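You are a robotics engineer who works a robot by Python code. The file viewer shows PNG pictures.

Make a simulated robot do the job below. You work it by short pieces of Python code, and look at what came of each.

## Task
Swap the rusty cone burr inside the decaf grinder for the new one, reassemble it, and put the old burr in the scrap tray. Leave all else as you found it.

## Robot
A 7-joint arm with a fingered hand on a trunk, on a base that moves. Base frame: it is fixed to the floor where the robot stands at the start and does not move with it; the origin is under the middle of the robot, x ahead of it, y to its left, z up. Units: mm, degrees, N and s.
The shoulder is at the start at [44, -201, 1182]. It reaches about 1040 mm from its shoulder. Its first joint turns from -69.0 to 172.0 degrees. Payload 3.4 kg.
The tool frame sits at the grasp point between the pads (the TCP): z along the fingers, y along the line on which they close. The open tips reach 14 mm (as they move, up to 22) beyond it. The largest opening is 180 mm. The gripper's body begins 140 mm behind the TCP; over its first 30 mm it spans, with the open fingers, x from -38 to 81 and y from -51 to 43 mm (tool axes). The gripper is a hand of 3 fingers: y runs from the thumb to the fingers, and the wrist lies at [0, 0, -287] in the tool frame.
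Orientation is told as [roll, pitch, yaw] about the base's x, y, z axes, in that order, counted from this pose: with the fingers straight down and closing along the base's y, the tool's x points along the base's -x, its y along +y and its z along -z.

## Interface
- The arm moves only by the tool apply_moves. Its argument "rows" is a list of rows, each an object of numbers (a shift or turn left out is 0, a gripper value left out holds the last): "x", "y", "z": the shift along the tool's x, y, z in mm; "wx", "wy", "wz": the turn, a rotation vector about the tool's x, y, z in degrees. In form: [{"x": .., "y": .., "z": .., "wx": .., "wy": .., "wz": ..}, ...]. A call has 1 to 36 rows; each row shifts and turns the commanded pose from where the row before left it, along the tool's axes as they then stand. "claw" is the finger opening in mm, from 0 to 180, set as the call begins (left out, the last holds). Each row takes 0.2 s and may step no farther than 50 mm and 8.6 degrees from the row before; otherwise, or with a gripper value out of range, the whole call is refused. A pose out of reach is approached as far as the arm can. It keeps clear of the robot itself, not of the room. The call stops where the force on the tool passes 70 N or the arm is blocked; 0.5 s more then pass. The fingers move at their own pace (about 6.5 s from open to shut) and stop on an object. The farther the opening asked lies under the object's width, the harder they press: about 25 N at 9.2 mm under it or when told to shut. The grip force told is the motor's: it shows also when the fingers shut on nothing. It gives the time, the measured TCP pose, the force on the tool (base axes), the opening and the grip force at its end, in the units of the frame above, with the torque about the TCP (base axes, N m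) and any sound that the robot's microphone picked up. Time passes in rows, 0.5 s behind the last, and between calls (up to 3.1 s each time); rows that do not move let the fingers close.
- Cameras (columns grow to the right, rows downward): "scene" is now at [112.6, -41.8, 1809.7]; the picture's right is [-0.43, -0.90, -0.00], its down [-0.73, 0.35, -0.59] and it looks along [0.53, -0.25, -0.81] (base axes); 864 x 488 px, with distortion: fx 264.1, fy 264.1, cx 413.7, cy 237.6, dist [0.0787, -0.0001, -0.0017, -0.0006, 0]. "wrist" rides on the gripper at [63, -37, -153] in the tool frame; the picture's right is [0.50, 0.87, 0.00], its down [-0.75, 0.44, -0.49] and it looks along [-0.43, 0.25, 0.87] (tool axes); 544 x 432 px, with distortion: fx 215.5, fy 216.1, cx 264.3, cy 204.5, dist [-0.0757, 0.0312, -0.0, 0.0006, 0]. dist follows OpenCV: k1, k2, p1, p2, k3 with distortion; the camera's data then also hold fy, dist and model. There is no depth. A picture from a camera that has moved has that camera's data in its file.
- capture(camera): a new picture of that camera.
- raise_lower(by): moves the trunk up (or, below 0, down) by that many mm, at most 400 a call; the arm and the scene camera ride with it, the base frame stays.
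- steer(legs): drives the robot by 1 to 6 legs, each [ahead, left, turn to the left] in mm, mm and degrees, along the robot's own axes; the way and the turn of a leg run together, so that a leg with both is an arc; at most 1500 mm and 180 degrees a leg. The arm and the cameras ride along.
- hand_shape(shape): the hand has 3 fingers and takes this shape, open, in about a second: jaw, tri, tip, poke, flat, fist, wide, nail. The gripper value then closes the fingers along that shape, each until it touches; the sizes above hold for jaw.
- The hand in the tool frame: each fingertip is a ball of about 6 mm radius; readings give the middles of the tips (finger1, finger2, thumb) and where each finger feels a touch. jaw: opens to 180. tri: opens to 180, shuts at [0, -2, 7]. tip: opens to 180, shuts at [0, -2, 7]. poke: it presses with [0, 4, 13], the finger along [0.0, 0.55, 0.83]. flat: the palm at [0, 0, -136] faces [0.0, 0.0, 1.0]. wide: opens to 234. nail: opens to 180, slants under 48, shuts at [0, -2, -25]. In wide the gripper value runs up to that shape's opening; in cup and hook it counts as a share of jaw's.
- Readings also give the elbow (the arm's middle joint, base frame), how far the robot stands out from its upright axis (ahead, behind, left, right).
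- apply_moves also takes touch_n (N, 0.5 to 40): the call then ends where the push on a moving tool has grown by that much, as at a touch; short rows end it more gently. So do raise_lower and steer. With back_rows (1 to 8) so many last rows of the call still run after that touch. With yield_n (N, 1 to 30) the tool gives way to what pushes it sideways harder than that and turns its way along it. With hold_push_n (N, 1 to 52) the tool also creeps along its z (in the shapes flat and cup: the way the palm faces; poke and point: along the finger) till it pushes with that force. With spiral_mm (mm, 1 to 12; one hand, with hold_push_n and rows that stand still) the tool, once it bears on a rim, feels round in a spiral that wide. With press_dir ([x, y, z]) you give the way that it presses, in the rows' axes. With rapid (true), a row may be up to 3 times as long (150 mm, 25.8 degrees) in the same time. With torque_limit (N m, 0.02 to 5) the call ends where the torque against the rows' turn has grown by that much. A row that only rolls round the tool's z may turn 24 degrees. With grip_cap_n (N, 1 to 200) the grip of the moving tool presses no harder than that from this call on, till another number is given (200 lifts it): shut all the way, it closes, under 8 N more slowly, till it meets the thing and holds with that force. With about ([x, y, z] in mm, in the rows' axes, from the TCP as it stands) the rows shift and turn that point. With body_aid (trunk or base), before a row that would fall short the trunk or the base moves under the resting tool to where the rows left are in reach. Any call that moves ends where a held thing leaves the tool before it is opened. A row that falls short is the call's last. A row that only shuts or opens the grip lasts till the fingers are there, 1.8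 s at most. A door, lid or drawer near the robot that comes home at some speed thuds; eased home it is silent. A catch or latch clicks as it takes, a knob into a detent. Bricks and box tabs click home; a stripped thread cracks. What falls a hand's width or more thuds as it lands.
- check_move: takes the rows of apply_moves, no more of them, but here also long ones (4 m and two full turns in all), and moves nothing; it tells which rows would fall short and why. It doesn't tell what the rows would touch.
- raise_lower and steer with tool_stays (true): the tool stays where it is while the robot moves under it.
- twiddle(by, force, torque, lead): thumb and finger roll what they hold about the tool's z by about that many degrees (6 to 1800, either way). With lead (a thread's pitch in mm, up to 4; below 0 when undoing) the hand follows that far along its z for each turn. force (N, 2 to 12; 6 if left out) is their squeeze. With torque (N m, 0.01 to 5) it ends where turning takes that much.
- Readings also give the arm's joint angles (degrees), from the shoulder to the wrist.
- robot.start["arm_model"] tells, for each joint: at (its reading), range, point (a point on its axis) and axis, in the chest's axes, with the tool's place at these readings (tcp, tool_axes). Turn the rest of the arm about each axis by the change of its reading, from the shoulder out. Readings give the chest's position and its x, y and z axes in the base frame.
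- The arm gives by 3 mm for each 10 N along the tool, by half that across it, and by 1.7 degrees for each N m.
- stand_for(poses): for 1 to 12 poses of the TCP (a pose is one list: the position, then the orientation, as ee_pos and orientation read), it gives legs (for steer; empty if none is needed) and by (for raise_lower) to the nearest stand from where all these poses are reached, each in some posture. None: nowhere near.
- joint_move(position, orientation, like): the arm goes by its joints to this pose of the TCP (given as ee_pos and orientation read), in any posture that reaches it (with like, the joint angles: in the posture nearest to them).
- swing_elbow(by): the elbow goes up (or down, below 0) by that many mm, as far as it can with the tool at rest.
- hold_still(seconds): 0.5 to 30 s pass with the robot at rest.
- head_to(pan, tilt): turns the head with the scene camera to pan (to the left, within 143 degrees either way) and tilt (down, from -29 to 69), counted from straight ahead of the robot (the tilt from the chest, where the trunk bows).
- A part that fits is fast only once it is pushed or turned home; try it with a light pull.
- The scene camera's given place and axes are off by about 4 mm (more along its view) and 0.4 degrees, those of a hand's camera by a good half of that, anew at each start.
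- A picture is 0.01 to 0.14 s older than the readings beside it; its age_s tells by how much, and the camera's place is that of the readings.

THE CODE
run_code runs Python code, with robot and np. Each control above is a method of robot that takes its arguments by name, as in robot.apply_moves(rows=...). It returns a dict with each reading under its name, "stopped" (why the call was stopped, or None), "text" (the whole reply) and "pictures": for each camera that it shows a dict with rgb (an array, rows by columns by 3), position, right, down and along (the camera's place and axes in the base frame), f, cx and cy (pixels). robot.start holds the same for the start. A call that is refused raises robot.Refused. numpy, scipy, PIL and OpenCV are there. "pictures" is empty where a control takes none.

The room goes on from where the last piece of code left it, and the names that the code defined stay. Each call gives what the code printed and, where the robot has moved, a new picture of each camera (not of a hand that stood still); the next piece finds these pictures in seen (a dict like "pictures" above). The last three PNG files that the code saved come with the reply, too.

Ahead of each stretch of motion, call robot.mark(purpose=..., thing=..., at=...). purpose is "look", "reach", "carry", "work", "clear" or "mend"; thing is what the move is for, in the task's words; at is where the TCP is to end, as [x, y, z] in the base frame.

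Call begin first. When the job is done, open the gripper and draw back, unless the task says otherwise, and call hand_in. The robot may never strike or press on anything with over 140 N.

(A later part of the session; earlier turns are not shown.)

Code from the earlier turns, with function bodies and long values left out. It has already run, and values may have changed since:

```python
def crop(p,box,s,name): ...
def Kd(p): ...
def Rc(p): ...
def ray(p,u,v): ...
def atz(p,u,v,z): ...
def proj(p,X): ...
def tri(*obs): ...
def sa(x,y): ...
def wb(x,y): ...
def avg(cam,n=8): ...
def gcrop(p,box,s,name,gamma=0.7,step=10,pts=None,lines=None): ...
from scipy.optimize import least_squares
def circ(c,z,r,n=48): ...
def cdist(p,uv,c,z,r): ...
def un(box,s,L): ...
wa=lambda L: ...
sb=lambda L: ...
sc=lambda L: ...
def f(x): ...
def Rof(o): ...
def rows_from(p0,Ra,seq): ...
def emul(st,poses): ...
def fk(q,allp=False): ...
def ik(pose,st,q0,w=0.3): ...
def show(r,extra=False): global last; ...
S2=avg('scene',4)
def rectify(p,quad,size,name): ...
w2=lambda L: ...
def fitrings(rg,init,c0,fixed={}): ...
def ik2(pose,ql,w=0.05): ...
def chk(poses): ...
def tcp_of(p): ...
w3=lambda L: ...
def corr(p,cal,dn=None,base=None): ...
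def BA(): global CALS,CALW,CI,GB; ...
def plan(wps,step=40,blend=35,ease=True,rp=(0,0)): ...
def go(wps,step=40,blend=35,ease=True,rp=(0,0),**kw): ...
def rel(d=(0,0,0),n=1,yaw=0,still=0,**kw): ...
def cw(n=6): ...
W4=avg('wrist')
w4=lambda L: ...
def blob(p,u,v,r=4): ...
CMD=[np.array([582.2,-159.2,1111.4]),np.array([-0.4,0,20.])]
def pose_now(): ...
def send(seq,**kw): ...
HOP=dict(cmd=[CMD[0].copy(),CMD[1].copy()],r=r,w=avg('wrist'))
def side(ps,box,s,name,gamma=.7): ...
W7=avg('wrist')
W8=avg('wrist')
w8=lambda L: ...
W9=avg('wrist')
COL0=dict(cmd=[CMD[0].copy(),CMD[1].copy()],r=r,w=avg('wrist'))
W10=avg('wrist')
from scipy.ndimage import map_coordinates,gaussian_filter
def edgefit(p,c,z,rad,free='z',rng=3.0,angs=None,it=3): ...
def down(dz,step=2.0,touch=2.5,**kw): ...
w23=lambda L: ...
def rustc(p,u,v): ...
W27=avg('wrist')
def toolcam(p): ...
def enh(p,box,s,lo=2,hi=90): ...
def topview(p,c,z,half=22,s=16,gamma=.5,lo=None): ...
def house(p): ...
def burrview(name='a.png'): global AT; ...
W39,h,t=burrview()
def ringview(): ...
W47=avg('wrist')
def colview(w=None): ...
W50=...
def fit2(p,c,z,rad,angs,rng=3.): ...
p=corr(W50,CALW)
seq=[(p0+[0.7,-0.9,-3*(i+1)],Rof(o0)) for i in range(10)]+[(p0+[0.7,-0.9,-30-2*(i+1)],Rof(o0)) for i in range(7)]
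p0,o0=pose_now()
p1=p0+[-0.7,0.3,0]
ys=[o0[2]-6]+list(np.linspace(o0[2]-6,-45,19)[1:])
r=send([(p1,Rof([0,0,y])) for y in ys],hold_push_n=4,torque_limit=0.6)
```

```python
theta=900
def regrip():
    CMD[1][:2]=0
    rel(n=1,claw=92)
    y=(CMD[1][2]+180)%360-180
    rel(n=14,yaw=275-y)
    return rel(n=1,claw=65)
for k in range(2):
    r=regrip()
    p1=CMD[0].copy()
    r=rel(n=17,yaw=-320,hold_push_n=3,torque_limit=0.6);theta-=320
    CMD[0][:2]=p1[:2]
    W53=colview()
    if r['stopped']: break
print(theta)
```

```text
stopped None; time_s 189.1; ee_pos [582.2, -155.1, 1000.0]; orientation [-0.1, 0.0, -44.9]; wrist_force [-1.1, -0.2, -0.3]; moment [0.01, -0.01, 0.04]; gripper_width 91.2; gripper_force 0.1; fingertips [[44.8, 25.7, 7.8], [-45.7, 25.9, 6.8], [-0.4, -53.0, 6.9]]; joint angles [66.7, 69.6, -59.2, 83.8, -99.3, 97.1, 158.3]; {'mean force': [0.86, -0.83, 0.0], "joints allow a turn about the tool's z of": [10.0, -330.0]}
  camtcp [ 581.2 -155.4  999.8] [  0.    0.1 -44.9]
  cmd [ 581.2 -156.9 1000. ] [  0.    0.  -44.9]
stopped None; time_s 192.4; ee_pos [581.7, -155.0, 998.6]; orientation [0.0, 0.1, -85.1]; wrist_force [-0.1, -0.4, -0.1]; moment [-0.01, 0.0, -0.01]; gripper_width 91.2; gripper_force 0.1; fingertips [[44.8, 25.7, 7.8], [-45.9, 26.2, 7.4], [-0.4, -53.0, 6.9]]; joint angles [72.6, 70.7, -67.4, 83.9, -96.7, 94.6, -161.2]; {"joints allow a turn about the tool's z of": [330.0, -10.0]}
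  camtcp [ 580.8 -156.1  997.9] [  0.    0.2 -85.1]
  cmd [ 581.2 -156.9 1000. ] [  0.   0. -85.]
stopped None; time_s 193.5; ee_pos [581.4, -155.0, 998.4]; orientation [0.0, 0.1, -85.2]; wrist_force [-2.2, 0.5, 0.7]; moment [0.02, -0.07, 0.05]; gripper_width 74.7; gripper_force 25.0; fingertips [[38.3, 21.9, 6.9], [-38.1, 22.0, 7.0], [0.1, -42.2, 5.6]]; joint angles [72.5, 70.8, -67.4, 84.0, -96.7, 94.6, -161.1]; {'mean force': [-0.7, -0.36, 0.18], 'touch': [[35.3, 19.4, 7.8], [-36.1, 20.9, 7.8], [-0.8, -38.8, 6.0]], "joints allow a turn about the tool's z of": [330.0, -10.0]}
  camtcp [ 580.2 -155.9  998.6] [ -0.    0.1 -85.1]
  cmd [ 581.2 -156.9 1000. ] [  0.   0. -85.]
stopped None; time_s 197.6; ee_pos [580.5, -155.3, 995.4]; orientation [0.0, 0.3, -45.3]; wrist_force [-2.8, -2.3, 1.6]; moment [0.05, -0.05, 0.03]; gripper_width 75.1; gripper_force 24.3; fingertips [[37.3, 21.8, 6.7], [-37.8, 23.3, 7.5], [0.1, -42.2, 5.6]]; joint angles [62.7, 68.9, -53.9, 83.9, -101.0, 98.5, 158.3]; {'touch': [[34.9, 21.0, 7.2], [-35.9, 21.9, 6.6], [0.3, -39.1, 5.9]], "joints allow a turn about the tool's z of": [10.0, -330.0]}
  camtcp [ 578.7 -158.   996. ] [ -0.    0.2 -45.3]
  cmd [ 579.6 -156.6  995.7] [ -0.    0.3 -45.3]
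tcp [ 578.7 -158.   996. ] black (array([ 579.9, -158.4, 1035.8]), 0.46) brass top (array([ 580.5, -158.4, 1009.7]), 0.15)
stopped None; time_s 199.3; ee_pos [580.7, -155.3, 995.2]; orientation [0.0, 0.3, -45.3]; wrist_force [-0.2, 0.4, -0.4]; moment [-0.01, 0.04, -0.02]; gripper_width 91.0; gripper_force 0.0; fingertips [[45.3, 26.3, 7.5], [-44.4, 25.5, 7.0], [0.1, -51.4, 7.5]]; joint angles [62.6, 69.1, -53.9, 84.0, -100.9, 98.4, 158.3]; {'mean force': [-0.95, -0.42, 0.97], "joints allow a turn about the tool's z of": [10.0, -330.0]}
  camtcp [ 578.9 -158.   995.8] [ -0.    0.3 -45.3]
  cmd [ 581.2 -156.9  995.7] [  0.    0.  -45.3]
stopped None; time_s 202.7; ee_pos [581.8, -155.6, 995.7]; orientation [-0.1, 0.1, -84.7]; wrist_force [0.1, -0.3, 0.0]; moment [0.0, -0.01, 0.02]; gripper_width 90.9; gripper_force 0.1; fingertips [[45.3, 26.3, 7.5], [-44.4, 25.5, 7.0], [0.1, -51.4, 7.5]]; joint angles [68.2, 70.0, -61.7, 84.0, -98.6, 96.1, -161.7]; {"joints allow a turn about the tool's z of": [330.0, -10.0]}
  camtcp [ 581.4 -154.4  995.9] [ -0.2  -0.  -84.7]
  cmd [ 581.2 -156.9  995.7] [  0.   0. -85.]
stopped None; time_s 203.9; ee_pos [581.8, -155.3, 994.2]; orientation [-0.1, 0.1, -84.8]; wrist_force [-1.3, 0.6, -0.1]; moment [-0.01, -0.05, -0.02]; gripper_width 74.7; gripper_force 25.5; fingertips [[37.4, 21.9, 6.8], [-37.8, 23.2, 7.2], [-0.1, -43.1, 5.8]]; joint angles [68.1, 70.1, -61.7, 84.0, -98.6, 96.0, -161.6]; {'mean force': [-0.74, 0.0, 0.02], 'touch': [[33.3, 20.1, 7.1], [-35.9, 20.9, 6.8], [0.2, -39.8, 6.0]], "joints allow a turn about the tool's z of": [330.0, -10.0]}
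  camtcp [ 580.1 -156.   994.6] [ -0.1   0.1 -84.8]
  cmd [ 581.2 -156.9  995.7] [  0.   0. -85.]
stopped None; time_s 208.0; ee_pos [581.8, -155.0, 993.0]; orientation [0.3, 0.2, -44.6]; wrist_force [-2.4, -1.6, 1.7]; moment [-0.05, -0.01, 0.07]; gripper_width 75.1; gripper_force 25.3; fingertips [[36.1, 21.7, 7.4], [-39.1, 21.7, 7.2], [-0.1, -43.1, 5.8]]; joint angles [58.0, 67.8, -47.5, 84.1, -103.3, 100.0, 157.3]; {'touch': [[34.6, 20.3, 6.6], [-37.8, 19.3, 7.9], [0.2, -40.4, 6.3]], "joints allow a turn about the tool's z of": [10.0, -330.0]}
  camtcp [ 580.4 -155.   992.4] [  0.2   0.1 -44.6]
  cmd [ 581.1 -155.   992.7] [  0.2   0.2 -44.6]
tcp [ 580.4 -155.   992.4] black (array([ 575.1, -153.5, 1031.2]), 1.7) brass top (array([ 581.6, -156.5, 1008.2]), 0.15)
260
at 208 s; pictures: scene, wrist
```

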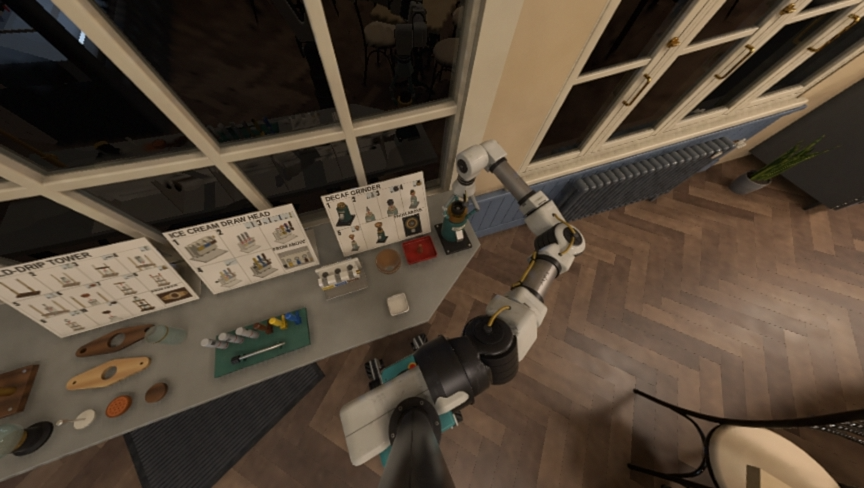

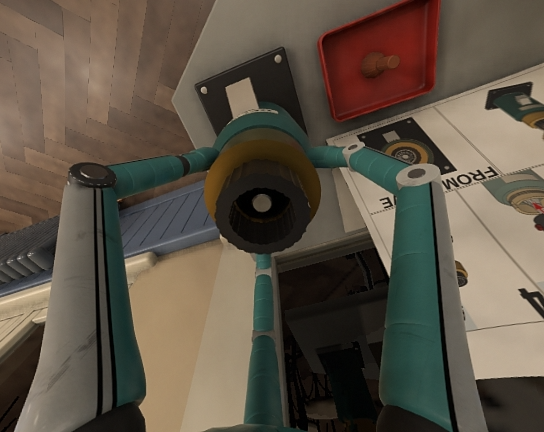

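```python
r=regrip()
p1=CMD[0].copy();y0=CMD[1][2]%360
ys=list(y0-np.cumsum([18]*10+[14,10,7,5]+[4]*22))
r=send([(p1,Rof([0,0,y])) for y in ys],hold_push_n=3,torque_limit=0.6);print(r['text'])
CMD[0][:2]=p1[:2];CMD[1][:2]=0
W54=colview()
```

```text
stopped None; time_s 209.3; ee_pos [582.3, -155.2, 992.5]; orientation [0.2, 0.2, -44.7]; wrist_force [-0.5, -0.9, -0.6]; moment [0.0, -0.02, 0.0]; gripper_width 91.7; gripper_force 0.1; fingertips [[45.5, 25.7, 7.1], [-45.1, 26.4, 6.6], [0.0, -53.1, 6.9]]; joint angles [57.9, 67.8, -47.5, 84.0, -103.2, 99.9, 157.3]; {'mean force': [-1.06, -0.5, 0.77], "joints allow a turn about the tool's z of": [10.0, -330.0]}
  camtcp [ 581.5 -155.7  991.6] [  0.2   0.3 -44.7]
  cmd [ 581.2 -156.9  992.7] [  0.    0.  -44.6]
stopped None; time_s 212.7; ee_pos [581.2, -155.7, 992.1]; orientation [-0.3, 0.2, -85.2]; wrist_force [-0.1, -0.2, 0.4]; moment [0.01, 0.01, 0.0]; gripper_width 91.6; gripper_force 0.1; fingertips [[45.5, 25.7, 7.1], [-45.1, 26.4, 6.6], [-0.5, -52.1, 7.0]]; joint angles [65.3, 69.6, -58.5, 83.9, -99.5, 96.5, -161.5]; {"joints allow a turn about the tool's z of": [330.0, -10.0]}
  camtcp [ 579.7 -154.8  992.2] [ -0.2   0.1 -85.1]
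  cmd [ 581.2 -156.9  992.7] [  0.   0. -85.]
stopped None; time_s 213.8; ee_pos [581.3, -155.7, 991.9]; orientation [-0.1, 0.1, -85.4]; wrist_force [-1.8, 0.5, 0.1]; moment [-0.04, -0.07, -0.05]; gripper_width 74.5; gripper_force 24.8; fingertips [[37.0, 22.3, 7.2], [-38.0, 23.0, 7.3], [-0.4, -42.6, 5.9]]; joint angles [65.3, 69.6, -58.5, 84.0, -99.6, 96.5, -161.2]; {'mean force': [-0.84, -0.41, 0.02], 'touch': [[34.4, 19.8, 7.1], [-35.7, 22.4, 7.4], [-0.4, -39.9, 5.1]], "joints allow a turn about the tool's z of": [330.0, -10.0]}
  camtcp [ 579.8 -154.8  992. ] [ -0.2   0.1 -85.3]
  cmd [ 581.2 -156.9  992.7] [  0.   0. -85.]
stopped stopped in row 12: the torque grew by the amount asked; the commanded pose is now the measured one; time_s 216.7; ee_pos [582.2, -159.5, 990.5]; orientation [-0.1, 0.4, 95.7]; wrist_force [1.9, -6.2, 0.6]; moment [0.03, 0.05, 0.73]; gripper_width 74.7; gripper_force 25.4; fingertips [[36.1, 16.2, 6.6], [-37.2, 25.5, 8.4], [-0.4, -42.6, 5.9]]; joint angles [59.9, 68.4, -50.8, 84.1, -102.8, 98.8, 17.1]; {'touch': [[32.5, 15.9, 5.7], [-34.9, 23.5, 7.3], [0.1, -40.0, 5.9]], "joints allow a turn about the tool's z of": [150.0, -190.0], 'stopped in row 12': 'the torque grew by the amount asked; the commanded pose is now the measured one'}
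  camtcp [ 581.3 -158.6  989.5] [-0.   0.3 95.7]
  cmd [ 581.8 -159.1  990. ] [-0.1  0.3 95.7]
time_s: 216.7
ee_pos: [582.2, -159.5, 990.5]
orientation: [-0.1, 0.4, 95.7]
wrist_force: [1.9, -6.2, 0.6]
moment: [0.03, 0.05, 0.73]
gripper_width: 74.7
gripper_force: 25.4
shape: jaw
fingertips: [[36.1, 16.2, 6.6], [-37.2, 25.5, 8.4], [-0.4, -42.6, 5.9]]
touch: [[32.5, 15.9, 5.7], [-34.9, 23.5, 7.3], [0.1, -40.0, 5.9]]
joint angles: [59.9, 68.4, -50.8, 84.1, -102.8, 98.8, 17.1]
elbow: [265.4, -318.2, 1236.5]
joints allow a turn about the tool's z of: [150.0, -190.0]
trunk travel left (down, up): [-408.0, 135.0]
robot x, y, heading: [-18.9, 183.1, 12.1]
stands out: [603.0, 282.0, 264.0, 632.0]
chest position: [-9.7, 172.6, 1301.1]
chest axes: [[0.978, 0.2082, -0.0151], [-0.2081, 0.9781, 0.0075], [0.0163, -0.0042, 0.9999]]
head pan, tilt: [-24.9, 62.1]
stopped in row 12: the torque grew by the amount asked; the commanded pose is now the measured one
tcp [ 581.3 -158.6  989.5] black (array([ 583.6, -160.3, 1028.9]), 1.7) brass top (array([ 584.4, -159.8, 1003.5]), 1.41)
at 217 s; pictures: scene, wrist
```

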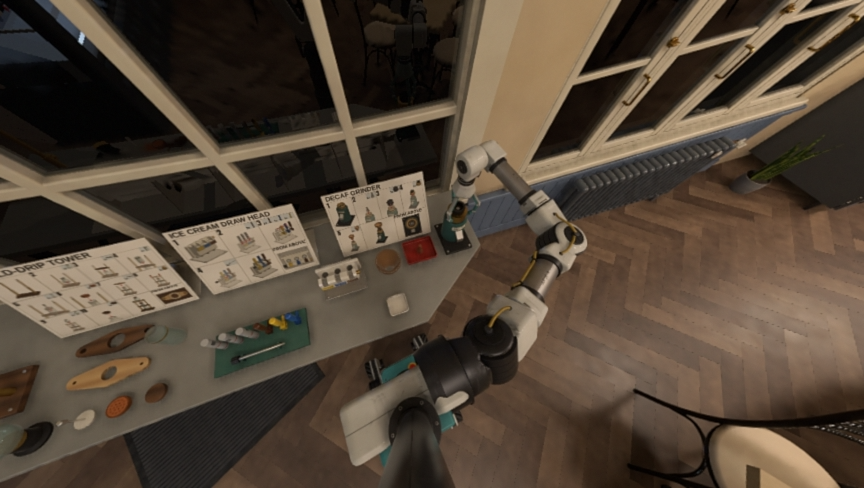

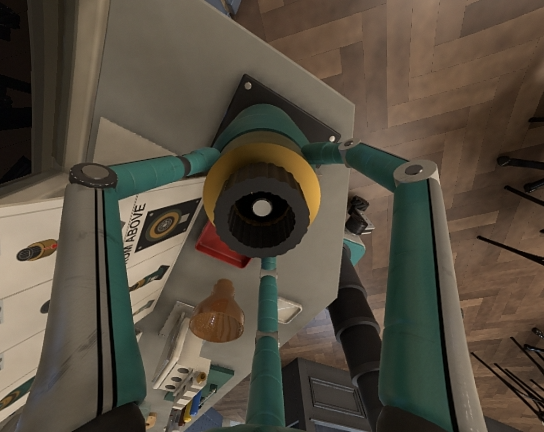

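```python
def colrel(w,z0=1007.5):
    p=corr(w,CALW);c=tcp_of(w)[1][2]+210
    b,e=edgefit(p,(581.3,-156.5),z0,41.0,angs=np.arange(c-100,c+101,3),it=4)
    k,e2=edgefit(p,b[:2],b[2]+26,28.4)
    q,e3=fit2(p,b,b[2]-46,41.7,np.arange(c-45,c+46,3),rng=1.5)
    u=np.array([np.cos(np.radians(c)),np.sin(np.radians(c))])
    su=rustc(w,*proj(p,[b[0],b[1],1018])[0]);o,d=ray(p,*su);t=((b[:2]+k[:2])/2-o[:2])@u/(d[:2]@u)
    print('brass',b,e,'black',k,'body edge radial offset',round((q-b[:2])@u,2),e3,'stem over brass',round((o+t*d)[2]-b[2],1))
for w in (W8,W9,COL0['w'],W10,W53,W54): colrel(w)
side([W10,W54],(195,100,335,270),5,'a.png',.5)
```

```text
brass [ 581.8 -156.4 1008.2] 0.12 black [ 581.3 -156.2 1034.7] body edge radial offset 0.17 0.16 stem over brass 9.0
brass [ 582.7 -157.5 1008.4] 0.14 black [ 582.1 -157.2 1034.5] body edge radial offset 0.41 0.11 stem over brass 8.8
brass [ 582.4 -156.8 1007.3] 0.13 black [ 581.9 -156.5 1033.3] body edge radial offset 0.37 0.1 stem over brass 8.7
brass [ 582.4 -155.4 1008. ] 0.15 black [ 581.7 -156.1 1034.3] body edge radial offset 0.48 0.13 stem over brass 8.6
brass [ 581.6 -156.5 1008.1] 0.15 black [ 580.9 -156.3 1034.3] body edge radial offset 0.53 0.08 stem over brass 7.1
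brass [ 580.9 -154.9 1007.2] 0.15 black [ 581.1 -155.5 1033.3] body edge radial offset 0.22 0.13 stem over brass 9.0
at 217 s; pictures: a.png
```

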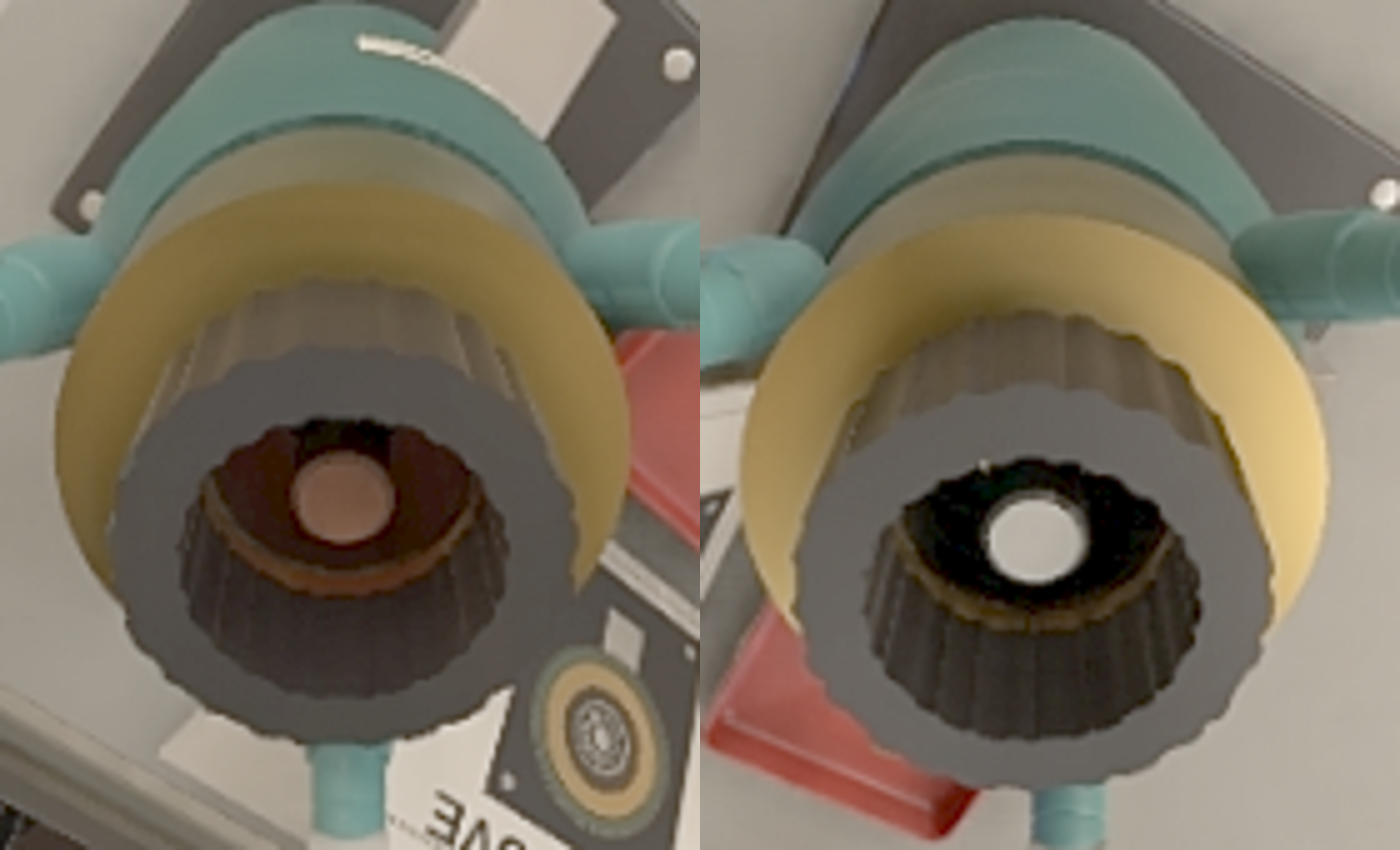

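```python
p0,o0=pose_now()
r=send([(p0+[-0.3,1.5,0],Rof(o0+[0,0,-1.5*(i+1)])) for i in range(12)],torque_limit=0.2)
print([l for l in r['text'].split('\n') if 'sound' in l or 'heard' in l])
W55=avg('wrist');colrel(W55)
side([W54,W55],(195,100,335,270),5,'a.png',.5)
```

```text
stopped stopped in row 3: the torque grew by the amount asked; the commanded pose is now the measured one; time_s 217.6; ee_pos [583.4, -160.7, 990.7]; orientation [0.1, 0.3, 96.3]; wrist_force [1.4, -5.7, -0.1]; moment [0.04, 0.04, 1.04]; gripper_width 75.0; gripper_force 25.0; fingertips [[35.8, 19.0, 5.9], [-40.4, 26.8, 6.2], [-0.4, -42.6, 5.9]]; joint angles [60.0, 68.4, -50.8, 84.0, -102.9, 99.1, 16.5]; {'touch': [[32.1, 17.7, 6.3], [-36.7, 23.6, 6.8], [-0.9, -40.0, 5.4]], "joints allow a turn about the tool's z of": [150.0, -190.0], 'stopped in row 3': 'the torque grew by the amount asked; the commanded pose is now the measured one'}
  camtcp [ 581.6 -159.8  990.1] [ 0.1  0.4 96.3]
  cmd [ 582.5 -160.3  990.4] [ 0.1  0.4 96.3]
[]
brass [ 581.1 -155.  1007.8] 0.15 black [ 581.3 -155.6 1033.8] body edge radial offset 0.35 0.09 stem over brass 8.9
at 218 s; pictures: scene, wrist, a.png
```

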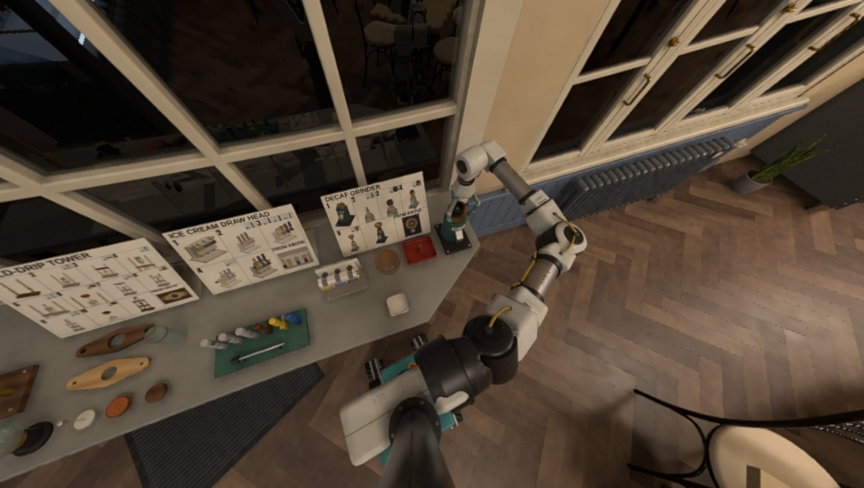

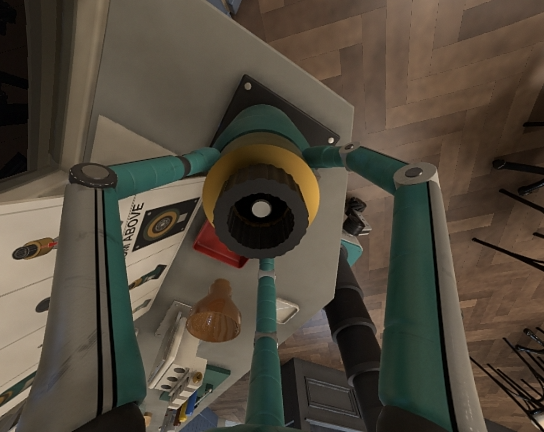

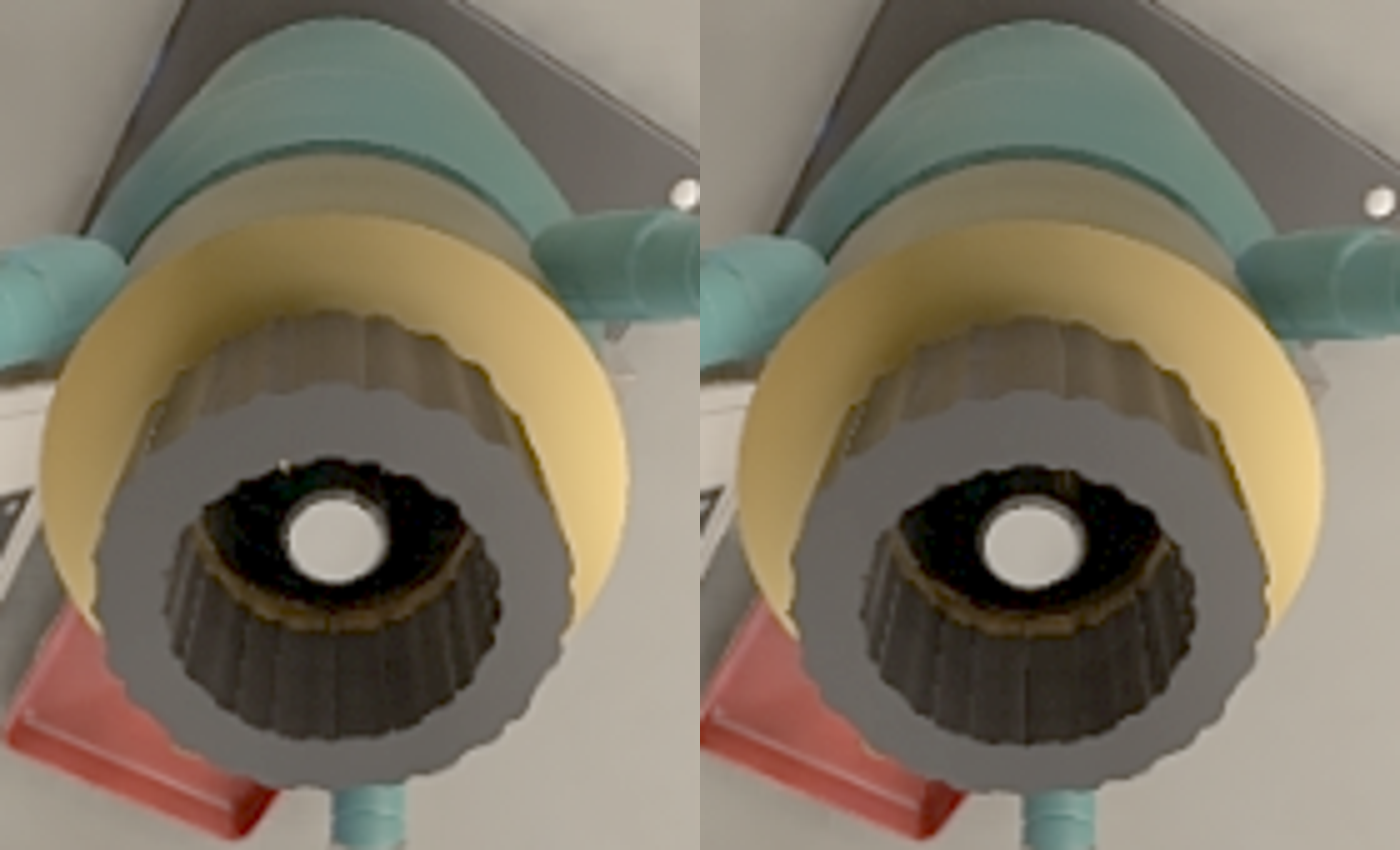

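```python
print('hopper',tcp_of(W7)[0]+[0,0,1.5],edgefit(corr(W7,CALW),(469,162),906,51.8,angs=np.arange(-70,171,4)))
print('hopper ref',tcp_of(W4)[0]+[0,0,1.5],edgefit(corr(W4,CALW),(582,-157),1119.6,51.8,angs=np.arange(-70,171,4)))
HP=edgefit(corr(W7,CALW),(469,162),906,51.8,angs=np.arange(-70,171,4))[0]
robot.mark(purpose='clear',thing='decaf grinder collar',at=[582,-157,1090])
r=rel((0,3,0),n=2,still=3,claw=100)
robot.mark(purpose='reach',thing='decaf grinder hopper',at=[float(HP[0]),float(HP[1]),897])
r=go([(582,-157,1110,88),(HP[0],HP[1],1040,22),(HP[0],HP[1],935,20)],step=42,blend=55,claw=122)
W56=avg('wrist')
print('hopper',tcp_of(W56)[0]+[0,0,1.5],edgefit(corr(W56,CALW),HP[:2],906,51.8,angs=np.arange(-70,171,4)))
```

```text
hopper [468.8 159.8 894.7] (array([468.7, 163.5, 904.7]), 0.09)
hopper ref [ 581.  -159.2 1110.9] (array([ 582.3, -156.9, 1119.1]), 0.18)
stopped None; time_s 219.1; ee_pos [583.9, -153.7, 990.1]; orientation [0.2, 0.4, 94.7]; wrist_force [-0.7, -0.3, 0.0]; moment [0.01, 0.02, 0.02]; gripper_width 99.6; gripper_force 0.1; fingertips [[48.6, 28.0, 6.7], [-49.2, 29.6, 6.9], [0.1, -54.8, 6.8]]; joint angles [60.1, 68.0, -50.8, 83.9, -102.9, 99.1, 18.3]; {'mean force': [-0.03, -0.29, 0.12], "joints allow a turn about the tool's z of": [150.0, -190.0]}
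  camtcp [ 582.6 -155.1  989.4] [ 0.   0.4 94.8]
  cmd [ 582.5 -157.3  990.4] [ 0.1  0.4 96.3]
stopped None; time_s 223.7; ee_pos [477.4, 167.7, 933.9]; orientation [0.2, 0.0, 18.4]; wrist_force [-0.5, -0.1, 0.8]; moment [0.0, 0.04, 0.01]; gripper_width 121.0; gripper_force 0.1; fingertips [[58.3, 32.7, 7.2], [-58.5, 33.0, 6.6], [0.1, -67.9, 6.4]]; joint angles [72.0, 41.5, -76.2, 101.1, -103.7, 93.7, 141.2]; {"joints allow a turn about the tool's z of": [30.0, -310.0]}
  camtcp [476.8 169.1 934.1] [ 0.2  0.  18.5]
  cmd [468.7 163.5 935. ] [ 0.  0. 20.]
hopper [476.8 169.1 934.1] (array([468.2, 164.9, 905.1]), 0.11)
at 224 s; pictures: scene, wrist
```

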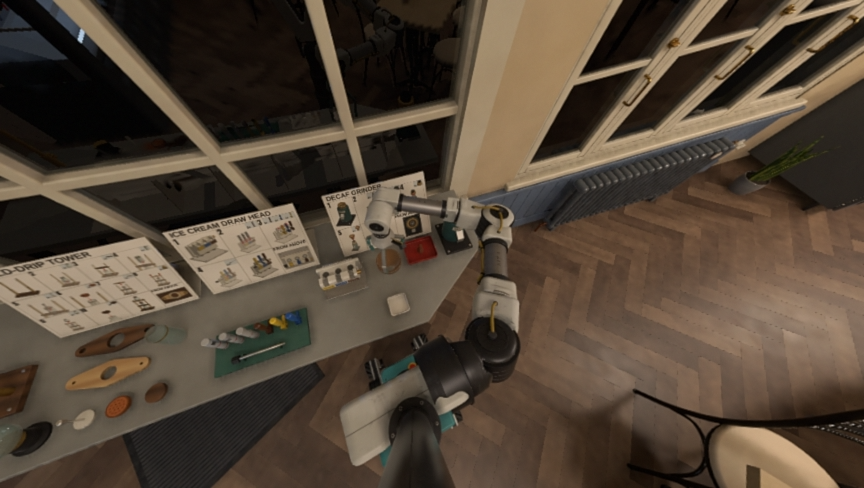

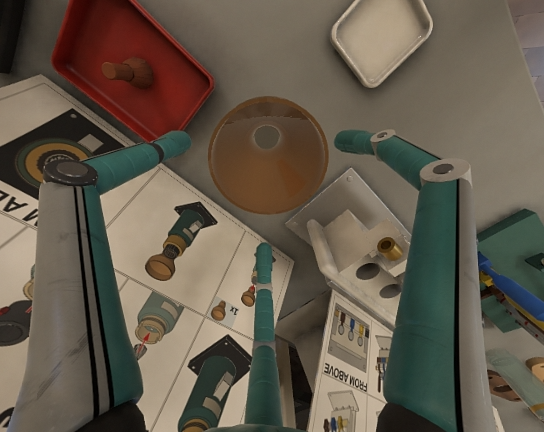

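```python
CMD[0]=np.array([477.1,168.4,934.]);CMD[1]=np.array([0.15,0,18.45])
r=go([(468.4,164.2,920,20),(468.4,164.2,896.5,20)],step=14,blend=8)
W57=avg('wrist')
def hopview(w,z):
    t=tcp_of(w)[0]+[0,0,1.5];e=edgefit(corr(w,CALW),t[:2],t[2]+z,51.8,angs=np.arange(-70,171,4),rng=4,it=4);print('hopper',t,e);return t,e[0]
t,e=hopview(W57,8.5)
if np.linalg.norm((e-t)[:2])<4:
    d=(e-t)[:2]
    p0,o0=pose_now()
    r=send([(p0+[d[0],d[1],0],Rof(o0))]*6,claw=90,grip_cap_n=12)
    W58=avg('wrist');hopview(W58,8.5)
    side([HOP['w'],W57,W58],(180,100,350,260),3,'a.png')
```

```text
stopped None; time_s 225.2; ee_pos [471.6, 163.1, 896.1]; orientation [-0.3, -0.2, 19.8]; wrist_force [-0.3, -0.5, -0.3]; moment [0.03, 0.0, 0.02]; gripper_width 121.0; gripper_force 0.2; fingertips [[58.3, 32.7, 7.2], [-58.5, 33.0, 6.6], [0.1, -67.9, 6.4]]; joint angles [68.9, 41.8, -77.8, 101.4, -106.8, 90.8, 140.0]; {"joints allow a turn about the tool's z of": [30.0, -310.0]}
  camtcp [469.4 163.6 896.5] [-0.3 -0.1 19.8]
  cmd [468.4 164.2 896.5] [ 0.  0. 20.]
hopper [469.4 163.6 896.5] (array([468.5, 164.1, 905.5]), 0.1)
stopped None; time_s 226.5; ee_pos [469.2, 163.7, 896.8]; orientation [-0.3, -0.2, 19.8]; wrist_force [0.3, -0.5, 1.2]; moment [0.01, -0.02, -0.02]; gripper_width 97.5; gripper_force 12.3; fingertips [[48.0, 28.4, 7.1], [-48.3, 28.0, 7.2], [-0.2, -55.7, 6.7]]; joint angles [68.9, 41.8, -77.8, 101.7, -106.8, 90.8, 140.3]; {'mean force': [0.08, -0.37, -0.07], 'touch': [[44.7, 25.6, 6.4], [-44.4, 27.1, 7.4], [0.0, -51.2, 6.7]], "joints allow a turn about the tool's z of": [30.0, -310.0]}
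  camtcp [468.7 164.3 897.1] [-0.2 -0.1 19.8]
  cmd [467.4 164.7 896.5] [ 0.  0. 20.]
hopper [468.7 164.3 897.1] (array([469. , 163.9, 905.9]), 0.11)
at 227 s; pictures: scene, wrist, a.png
```

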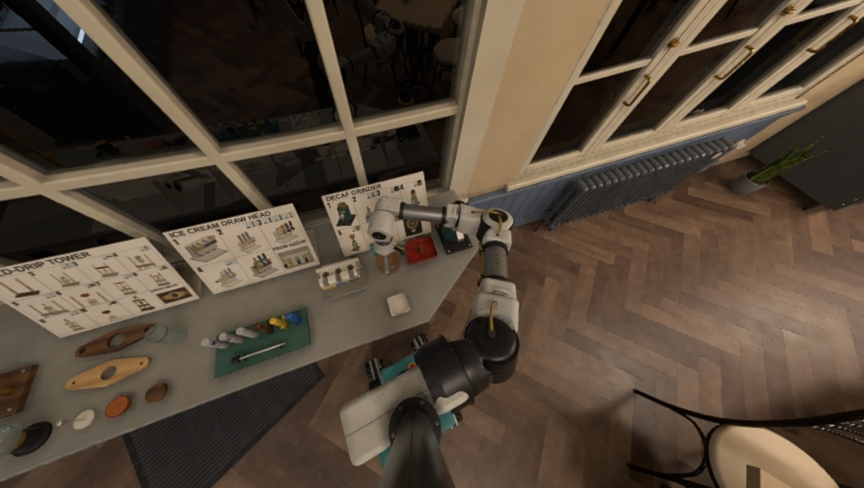

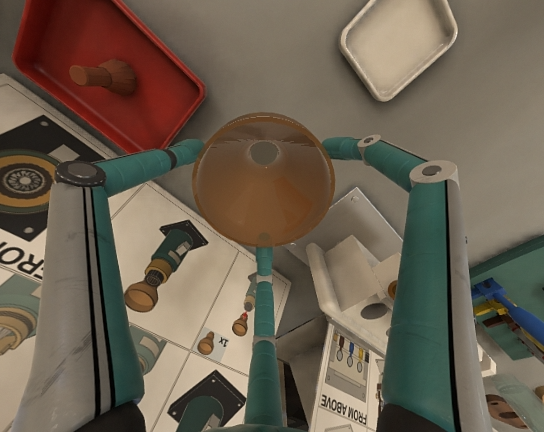

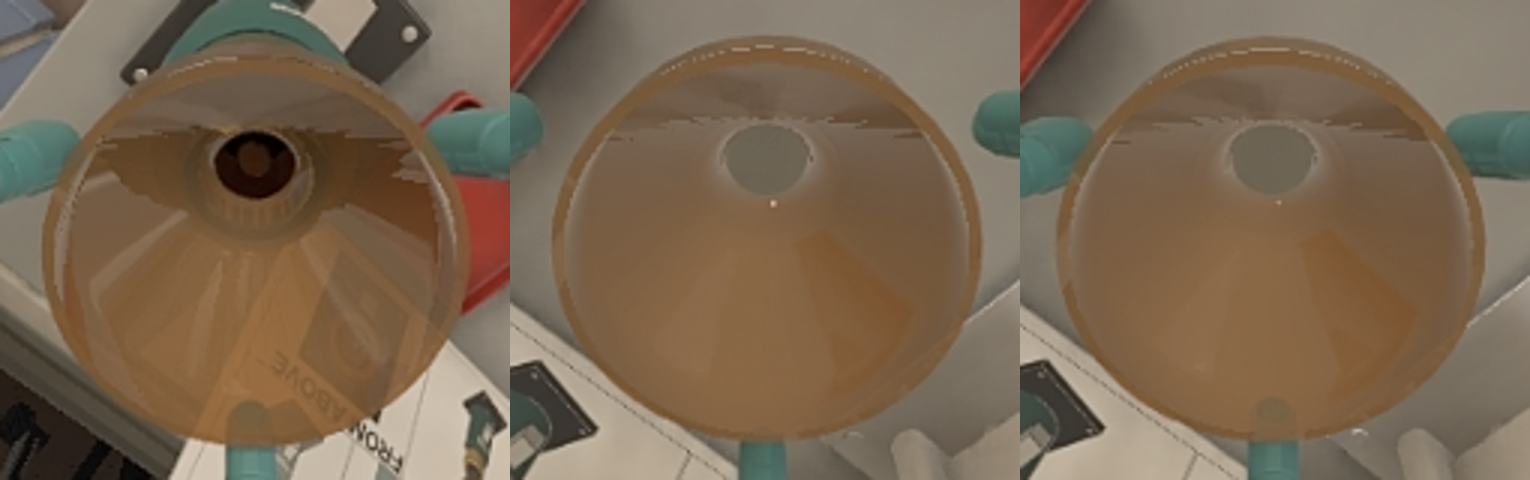

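```python
robot.mark(purpose='carry',thing='decaf grinder hopper',at=[581.5,-156.3,1110])
CMD[0]=np.array([468.4,164.2,896.7]);CMD[1]=np.array([-0.2,-0.1,19.8])
r=go([(468.4,164.2,1160,20),(581.4,-156.3,1180,20),(581.4,-156.3,1137,20)],step=40,blend=80,rp=(-0.2,-0.1))
W59=avg('wrist',10);t,e=hopview(W59,8.5)
p=corr(W59,CALW)
print('body',fit2(p,(581,-156),961.5,41.7,np.arange(230-30,230+31,3)))
for w in (W58,W59):
    q=corr(w,CALW);tt=tcp_of(w)[0]+[0,0,1.5];print('neck',tt,edgefit(q,tt[:2],tt[2]-96.5,17,free='r',angs=np.arange(50-110,50+111,4),rng=2.5))
for w in (HOP['w'],W59):
    q=corr(w,CALW);print([atz(q,*blob(w,*proj(q,X)[0]),813.5) for X in ([498.9,-217.4,813.5],[489.3,-111.4,813.5])])
side([HOP['w'],W59],(220,90,310,200),8,'a.png',.55)
```

```text
stopped None; time_s 230.4; ee_pos [583.9, -156.6, 1137.9]; orientation [-0.3, -0.2, 19.8]; wrist_force [-0.3, 0.3, -1.3]; moment [-0.01, 0.01, 0.02]; gripper_width 97.4; gripper_force 12.1; fingertips [[48.0, 28.4, 7.1], [-48.3, 28.0, 7.2], [0.2, -54.6, 7.8]]; joint angles [101.5, 69.3, -84.9, 80.6, -89.3, 105.4, 93.8]; {'touch': [[44.7, 25.8, 7.0], [-44.4, 27.3, 7.0], [-1.2, -52.1, 6.8]], "joints allow a turn about the tool's z of": [80.0, -260.0]}
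  camtcp [ 581.8 -157.3 1138.2] [-0.3 -0.1 19.8]
  cmd [ 581.4 -156.3 1137. ] [-0.2 -0.1 20. ]
hopper [ 581.8 -157.3 1138.2] (array([ 582. , -157.6, 1147. ]), 0.14)
body (array([ 581.5, -158.2]), 0.25)
neck [468.7 164.3 897.1] (array([469. , 163.6,  15.9]), 0.16)
neck [ 581.8 -157.3 1138.2] (array([ 582.3, -157.7,   15.5]), 0.16)
[array([ 498.3, -218.3,  813.5]), array([ 488.8, -112.2,  813.5])]
[array([ 498.1, -218.9,  813.5]), array([ 488.3, -112.8,  813.5])]
at 230 s; pictures: scene, wrist, a.png
```

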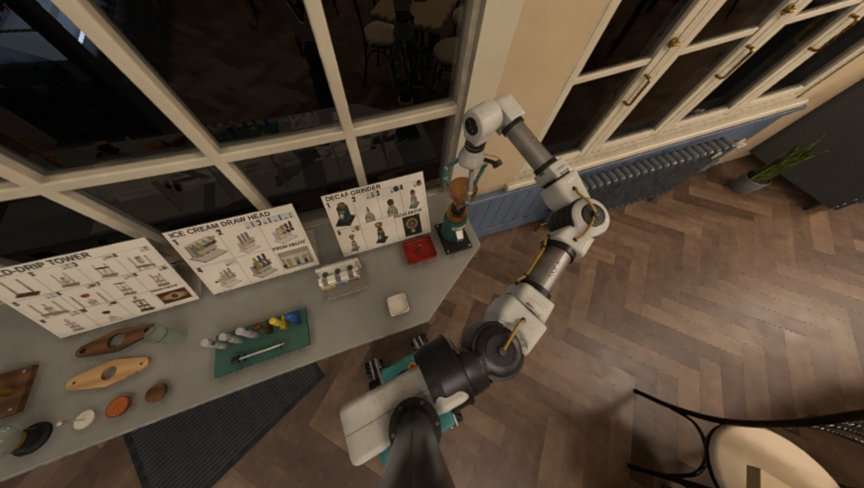

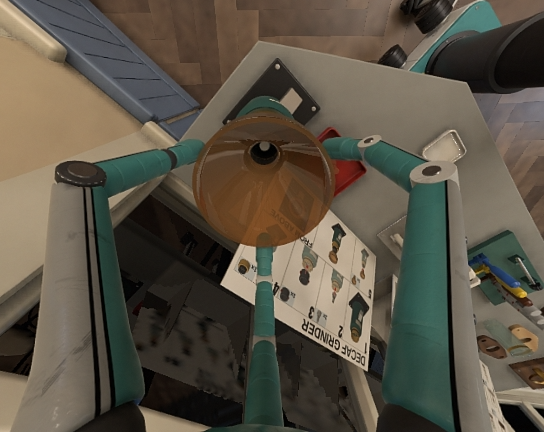

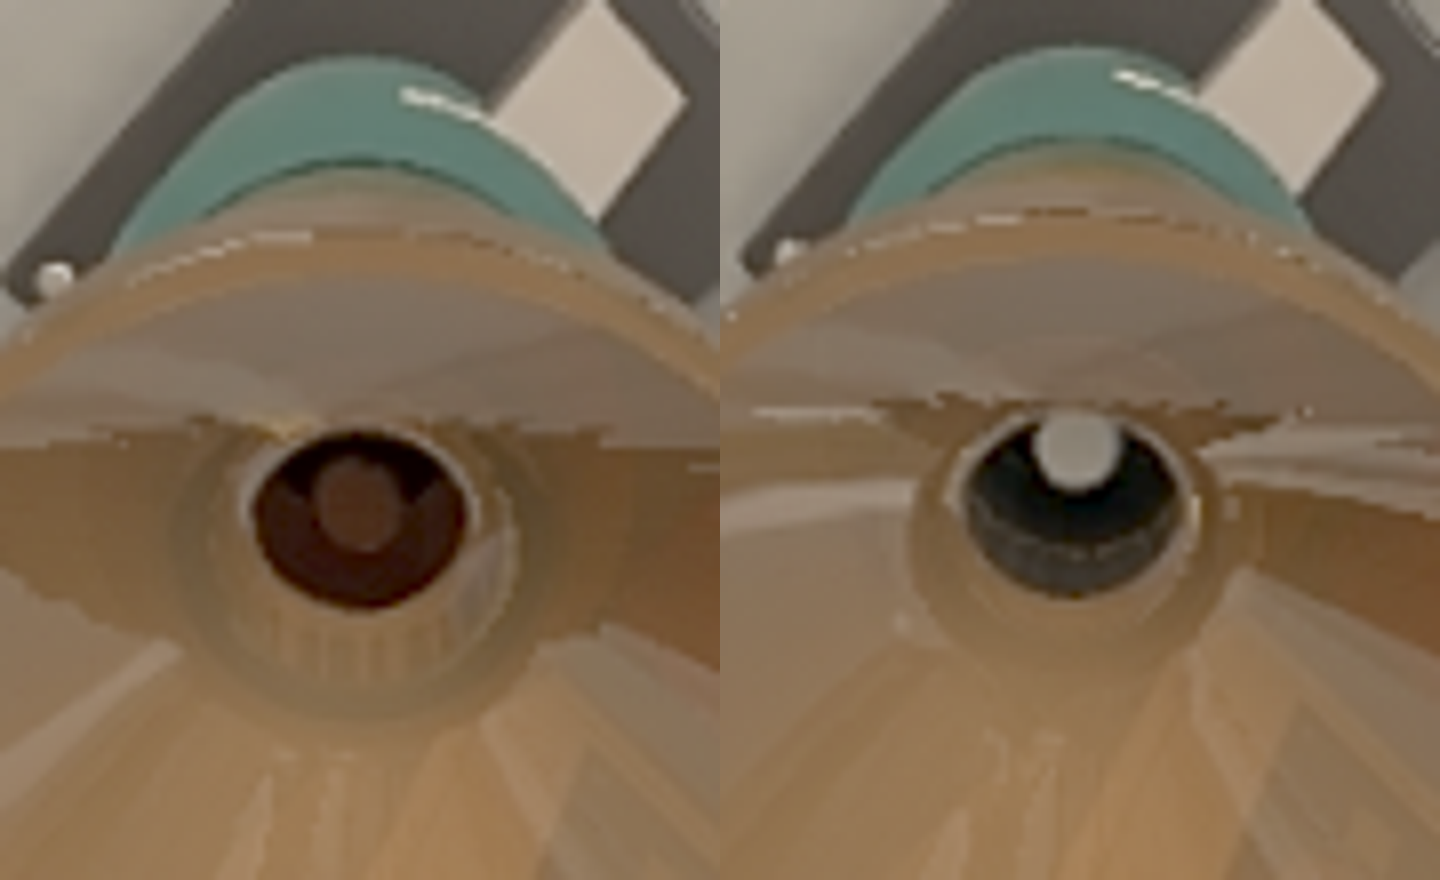

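```python
q=corr(HOP['w'],CALW);n0=edgefit(q,(582,-156.5),1014,16,free='r',angs=np.arange(50-110,50+111,4),rng=2.5)[0];print(n0,fit2(q,(581,-156),961.5,41.7,np.arange(200,261,3)))
d=n0[:2]+[-0.3,-0.6]-np.array([582.3,-157.7]);print(d);d=np.clip(d,-1.5,1.5)
p0,o0=pose_now()
seq=[(p0+[d[0],d[1],-2*(i+1)],Rof(o0)) for i in range(17)]
r=send(seq,touch_n=3.0)
if r['stopped']: CMD[0][:2]=seq[0][0][:2];CMD[1]=o0
W60=avg('wrist',10);hopview(W60,8.5);hopview(HOP['w'],8.5)
side([HOP['w'],W60],(180,90,350,260),4,'a.png',.6)
```

```text
[ 582.4 -156.1   15.5] (array([ 582. , -157.5]), 0.3)
[-0.2  1. ]
stopped stopped in row 16: the force on the tool changed by as much as was asked; the commanded pose now lies on the row's line, as far along as the tool got; time_s 234.1; ee_pos [582.6, -155.8, 1110.7]; orientation [-0.3, -0.2, 19.8]; wrist_force [0.1, -0.7, -0.9]; moment [0.01, -0.02, 0.02]; gripper_width 97.0; gripper_force 12.1; fingertips [[48.0, 28.4, 7.1], [-46.6, 27.7, 6.6], [0.4, -55.8, 7.0]]; joint angles [98.8, 70.2, -85.3, 82.1, -89.6, 102.4, 94.2]; {'touch': [[45.2, 25.1, 6.9], [-43.8, 26.8, 7.3], [-0.5, -52.3, 7.3]], "joints allow a turn about the tool's z of": [80.0, -260.0], 'stopped in row 16': "the force on the tool changed by as much as was asked; the commanded pose now lies on the row's line, as far along as the tool got"}
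  camtcp [ 581.  -155.  1111.5] [-0.2 -0.1 19.9]
  cmd [ 581.8 -155.4 1111.1] [-0.3 -0.2 19.8]
hopper [ 581.  -155.  1111.5] (array([ 581.5, -155.4, 1120.7]), 0.16)
hopper [ 581.8 -157.9 1110.2] (array([ 582.3, -156.2, 1119.4]), 0.17)
at 234 s; pictures: scene, wrist, a.png
```

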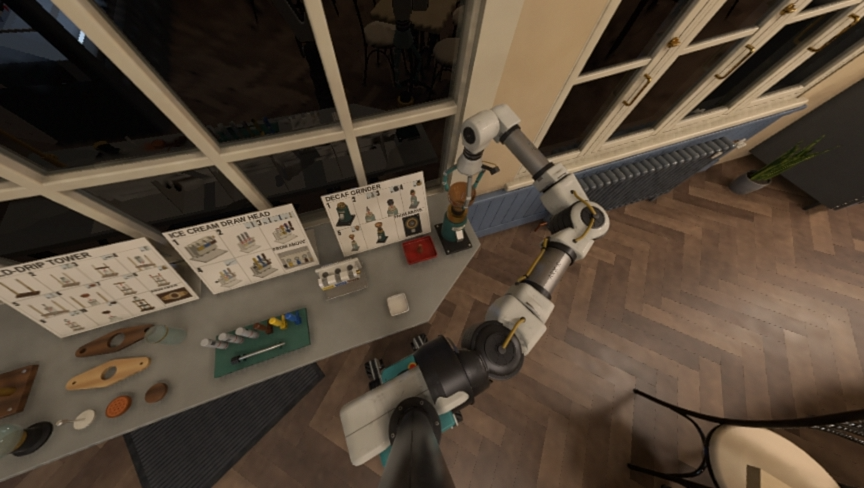

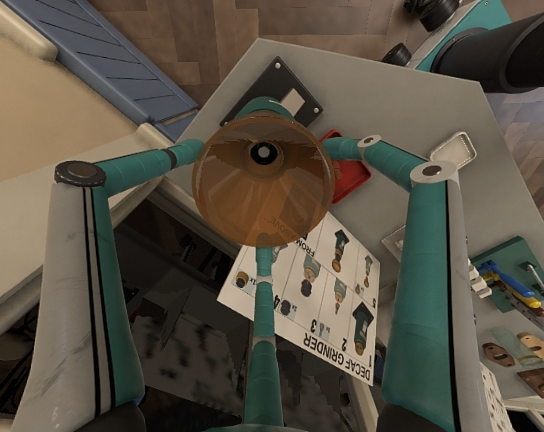

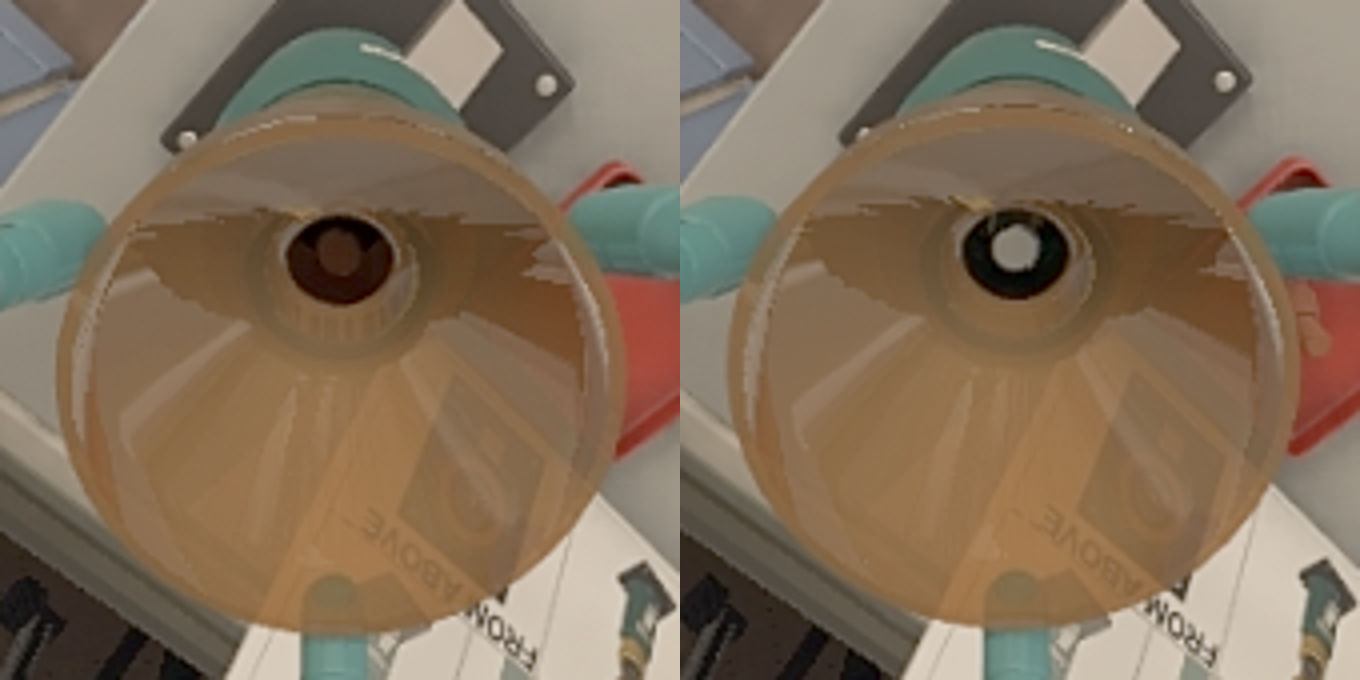

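```python
robot.mark(purpose='clear',thing='decaf grinder hopper',at=[430,-230,1180])
r=rel(n=1,claw=124)
W61=avg('wrist');hopview(W61,8.5)
r=go([(581.2,-155.3,1185,20),(430,-230,1180,10)],step=36,blend=30)
W62=cw(8)
gcrop(W62,(170,80,390,320),5,'a.png',step=0,pts=np.vstack([circ((581.6,-156.3),1119.4,51.8),circ((581.6,-156.3),1007.6,41)]))
S5=avg('scene');side([S2,S5],(190,160,500,390),2.5,'b.png')
```

```text
stopped None; time_s 235.4; ee_pos [582.1, -156.6, 1110.0]; orientation [-0.3, -0.2, 19.8]; wrist_force [0.6, 0.0, 0.4]; moment [0.01, 0.01, -0.01]; gripper_width 122.1; gripper_force 0.0; fingertips [[59.5, 33.7, 7.6], [-59.2, 33.8, 6.7], [0.0, -68.2, 6.7]]; joint angles [98.7, 70.2, -85.3, 82.0, -89.7, 102.3, 94.1]; {'mean force': [0.09, -0.05, 0.18], "joints allow a turn about the tool's z of": [80.0, -260.0]}
  camtcp [ 580.4 -156.3 1110.1] [-0.3 -0.  19.7]
  cmd [ 581.2 -155.3 1111.1] [-0.2 -0.1 20. ]
hopper [ 580.4 -156.3 1110.1] (array([ 580.6, -156.2, 1119.5]), 0.19)
stopped None; time_s 238.1; ee_pos [431.6, -231.1, 1179.7]; orientation [-0.3, 0.0, 9.9]; wrist_force [0.6, -0.4, 0.1]; moment [-0.04, 0.0, 0.0]; gripper_width 122.7; gripper_force 0.0; fingertips [[59.5, 33.7, 7.6], [-59.2, 33.8, 6.7], [0.0, -68.2, 6.7]]; joint angles [104.0, 90.5, -76.8, 101.0, -85.4, 116.1, 103.4]; {"joints allow a turn about the tool's z of": [70.0, -270.0]}
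  camtcp [ 429.9 -230.7 1180.3] [-0.3  0.1 10. ]
  cmd [ 430. -230. 1180.] [ 0.  0. 10.]
at 238 s; pictures: scene, wrist, a.png, b.png
```

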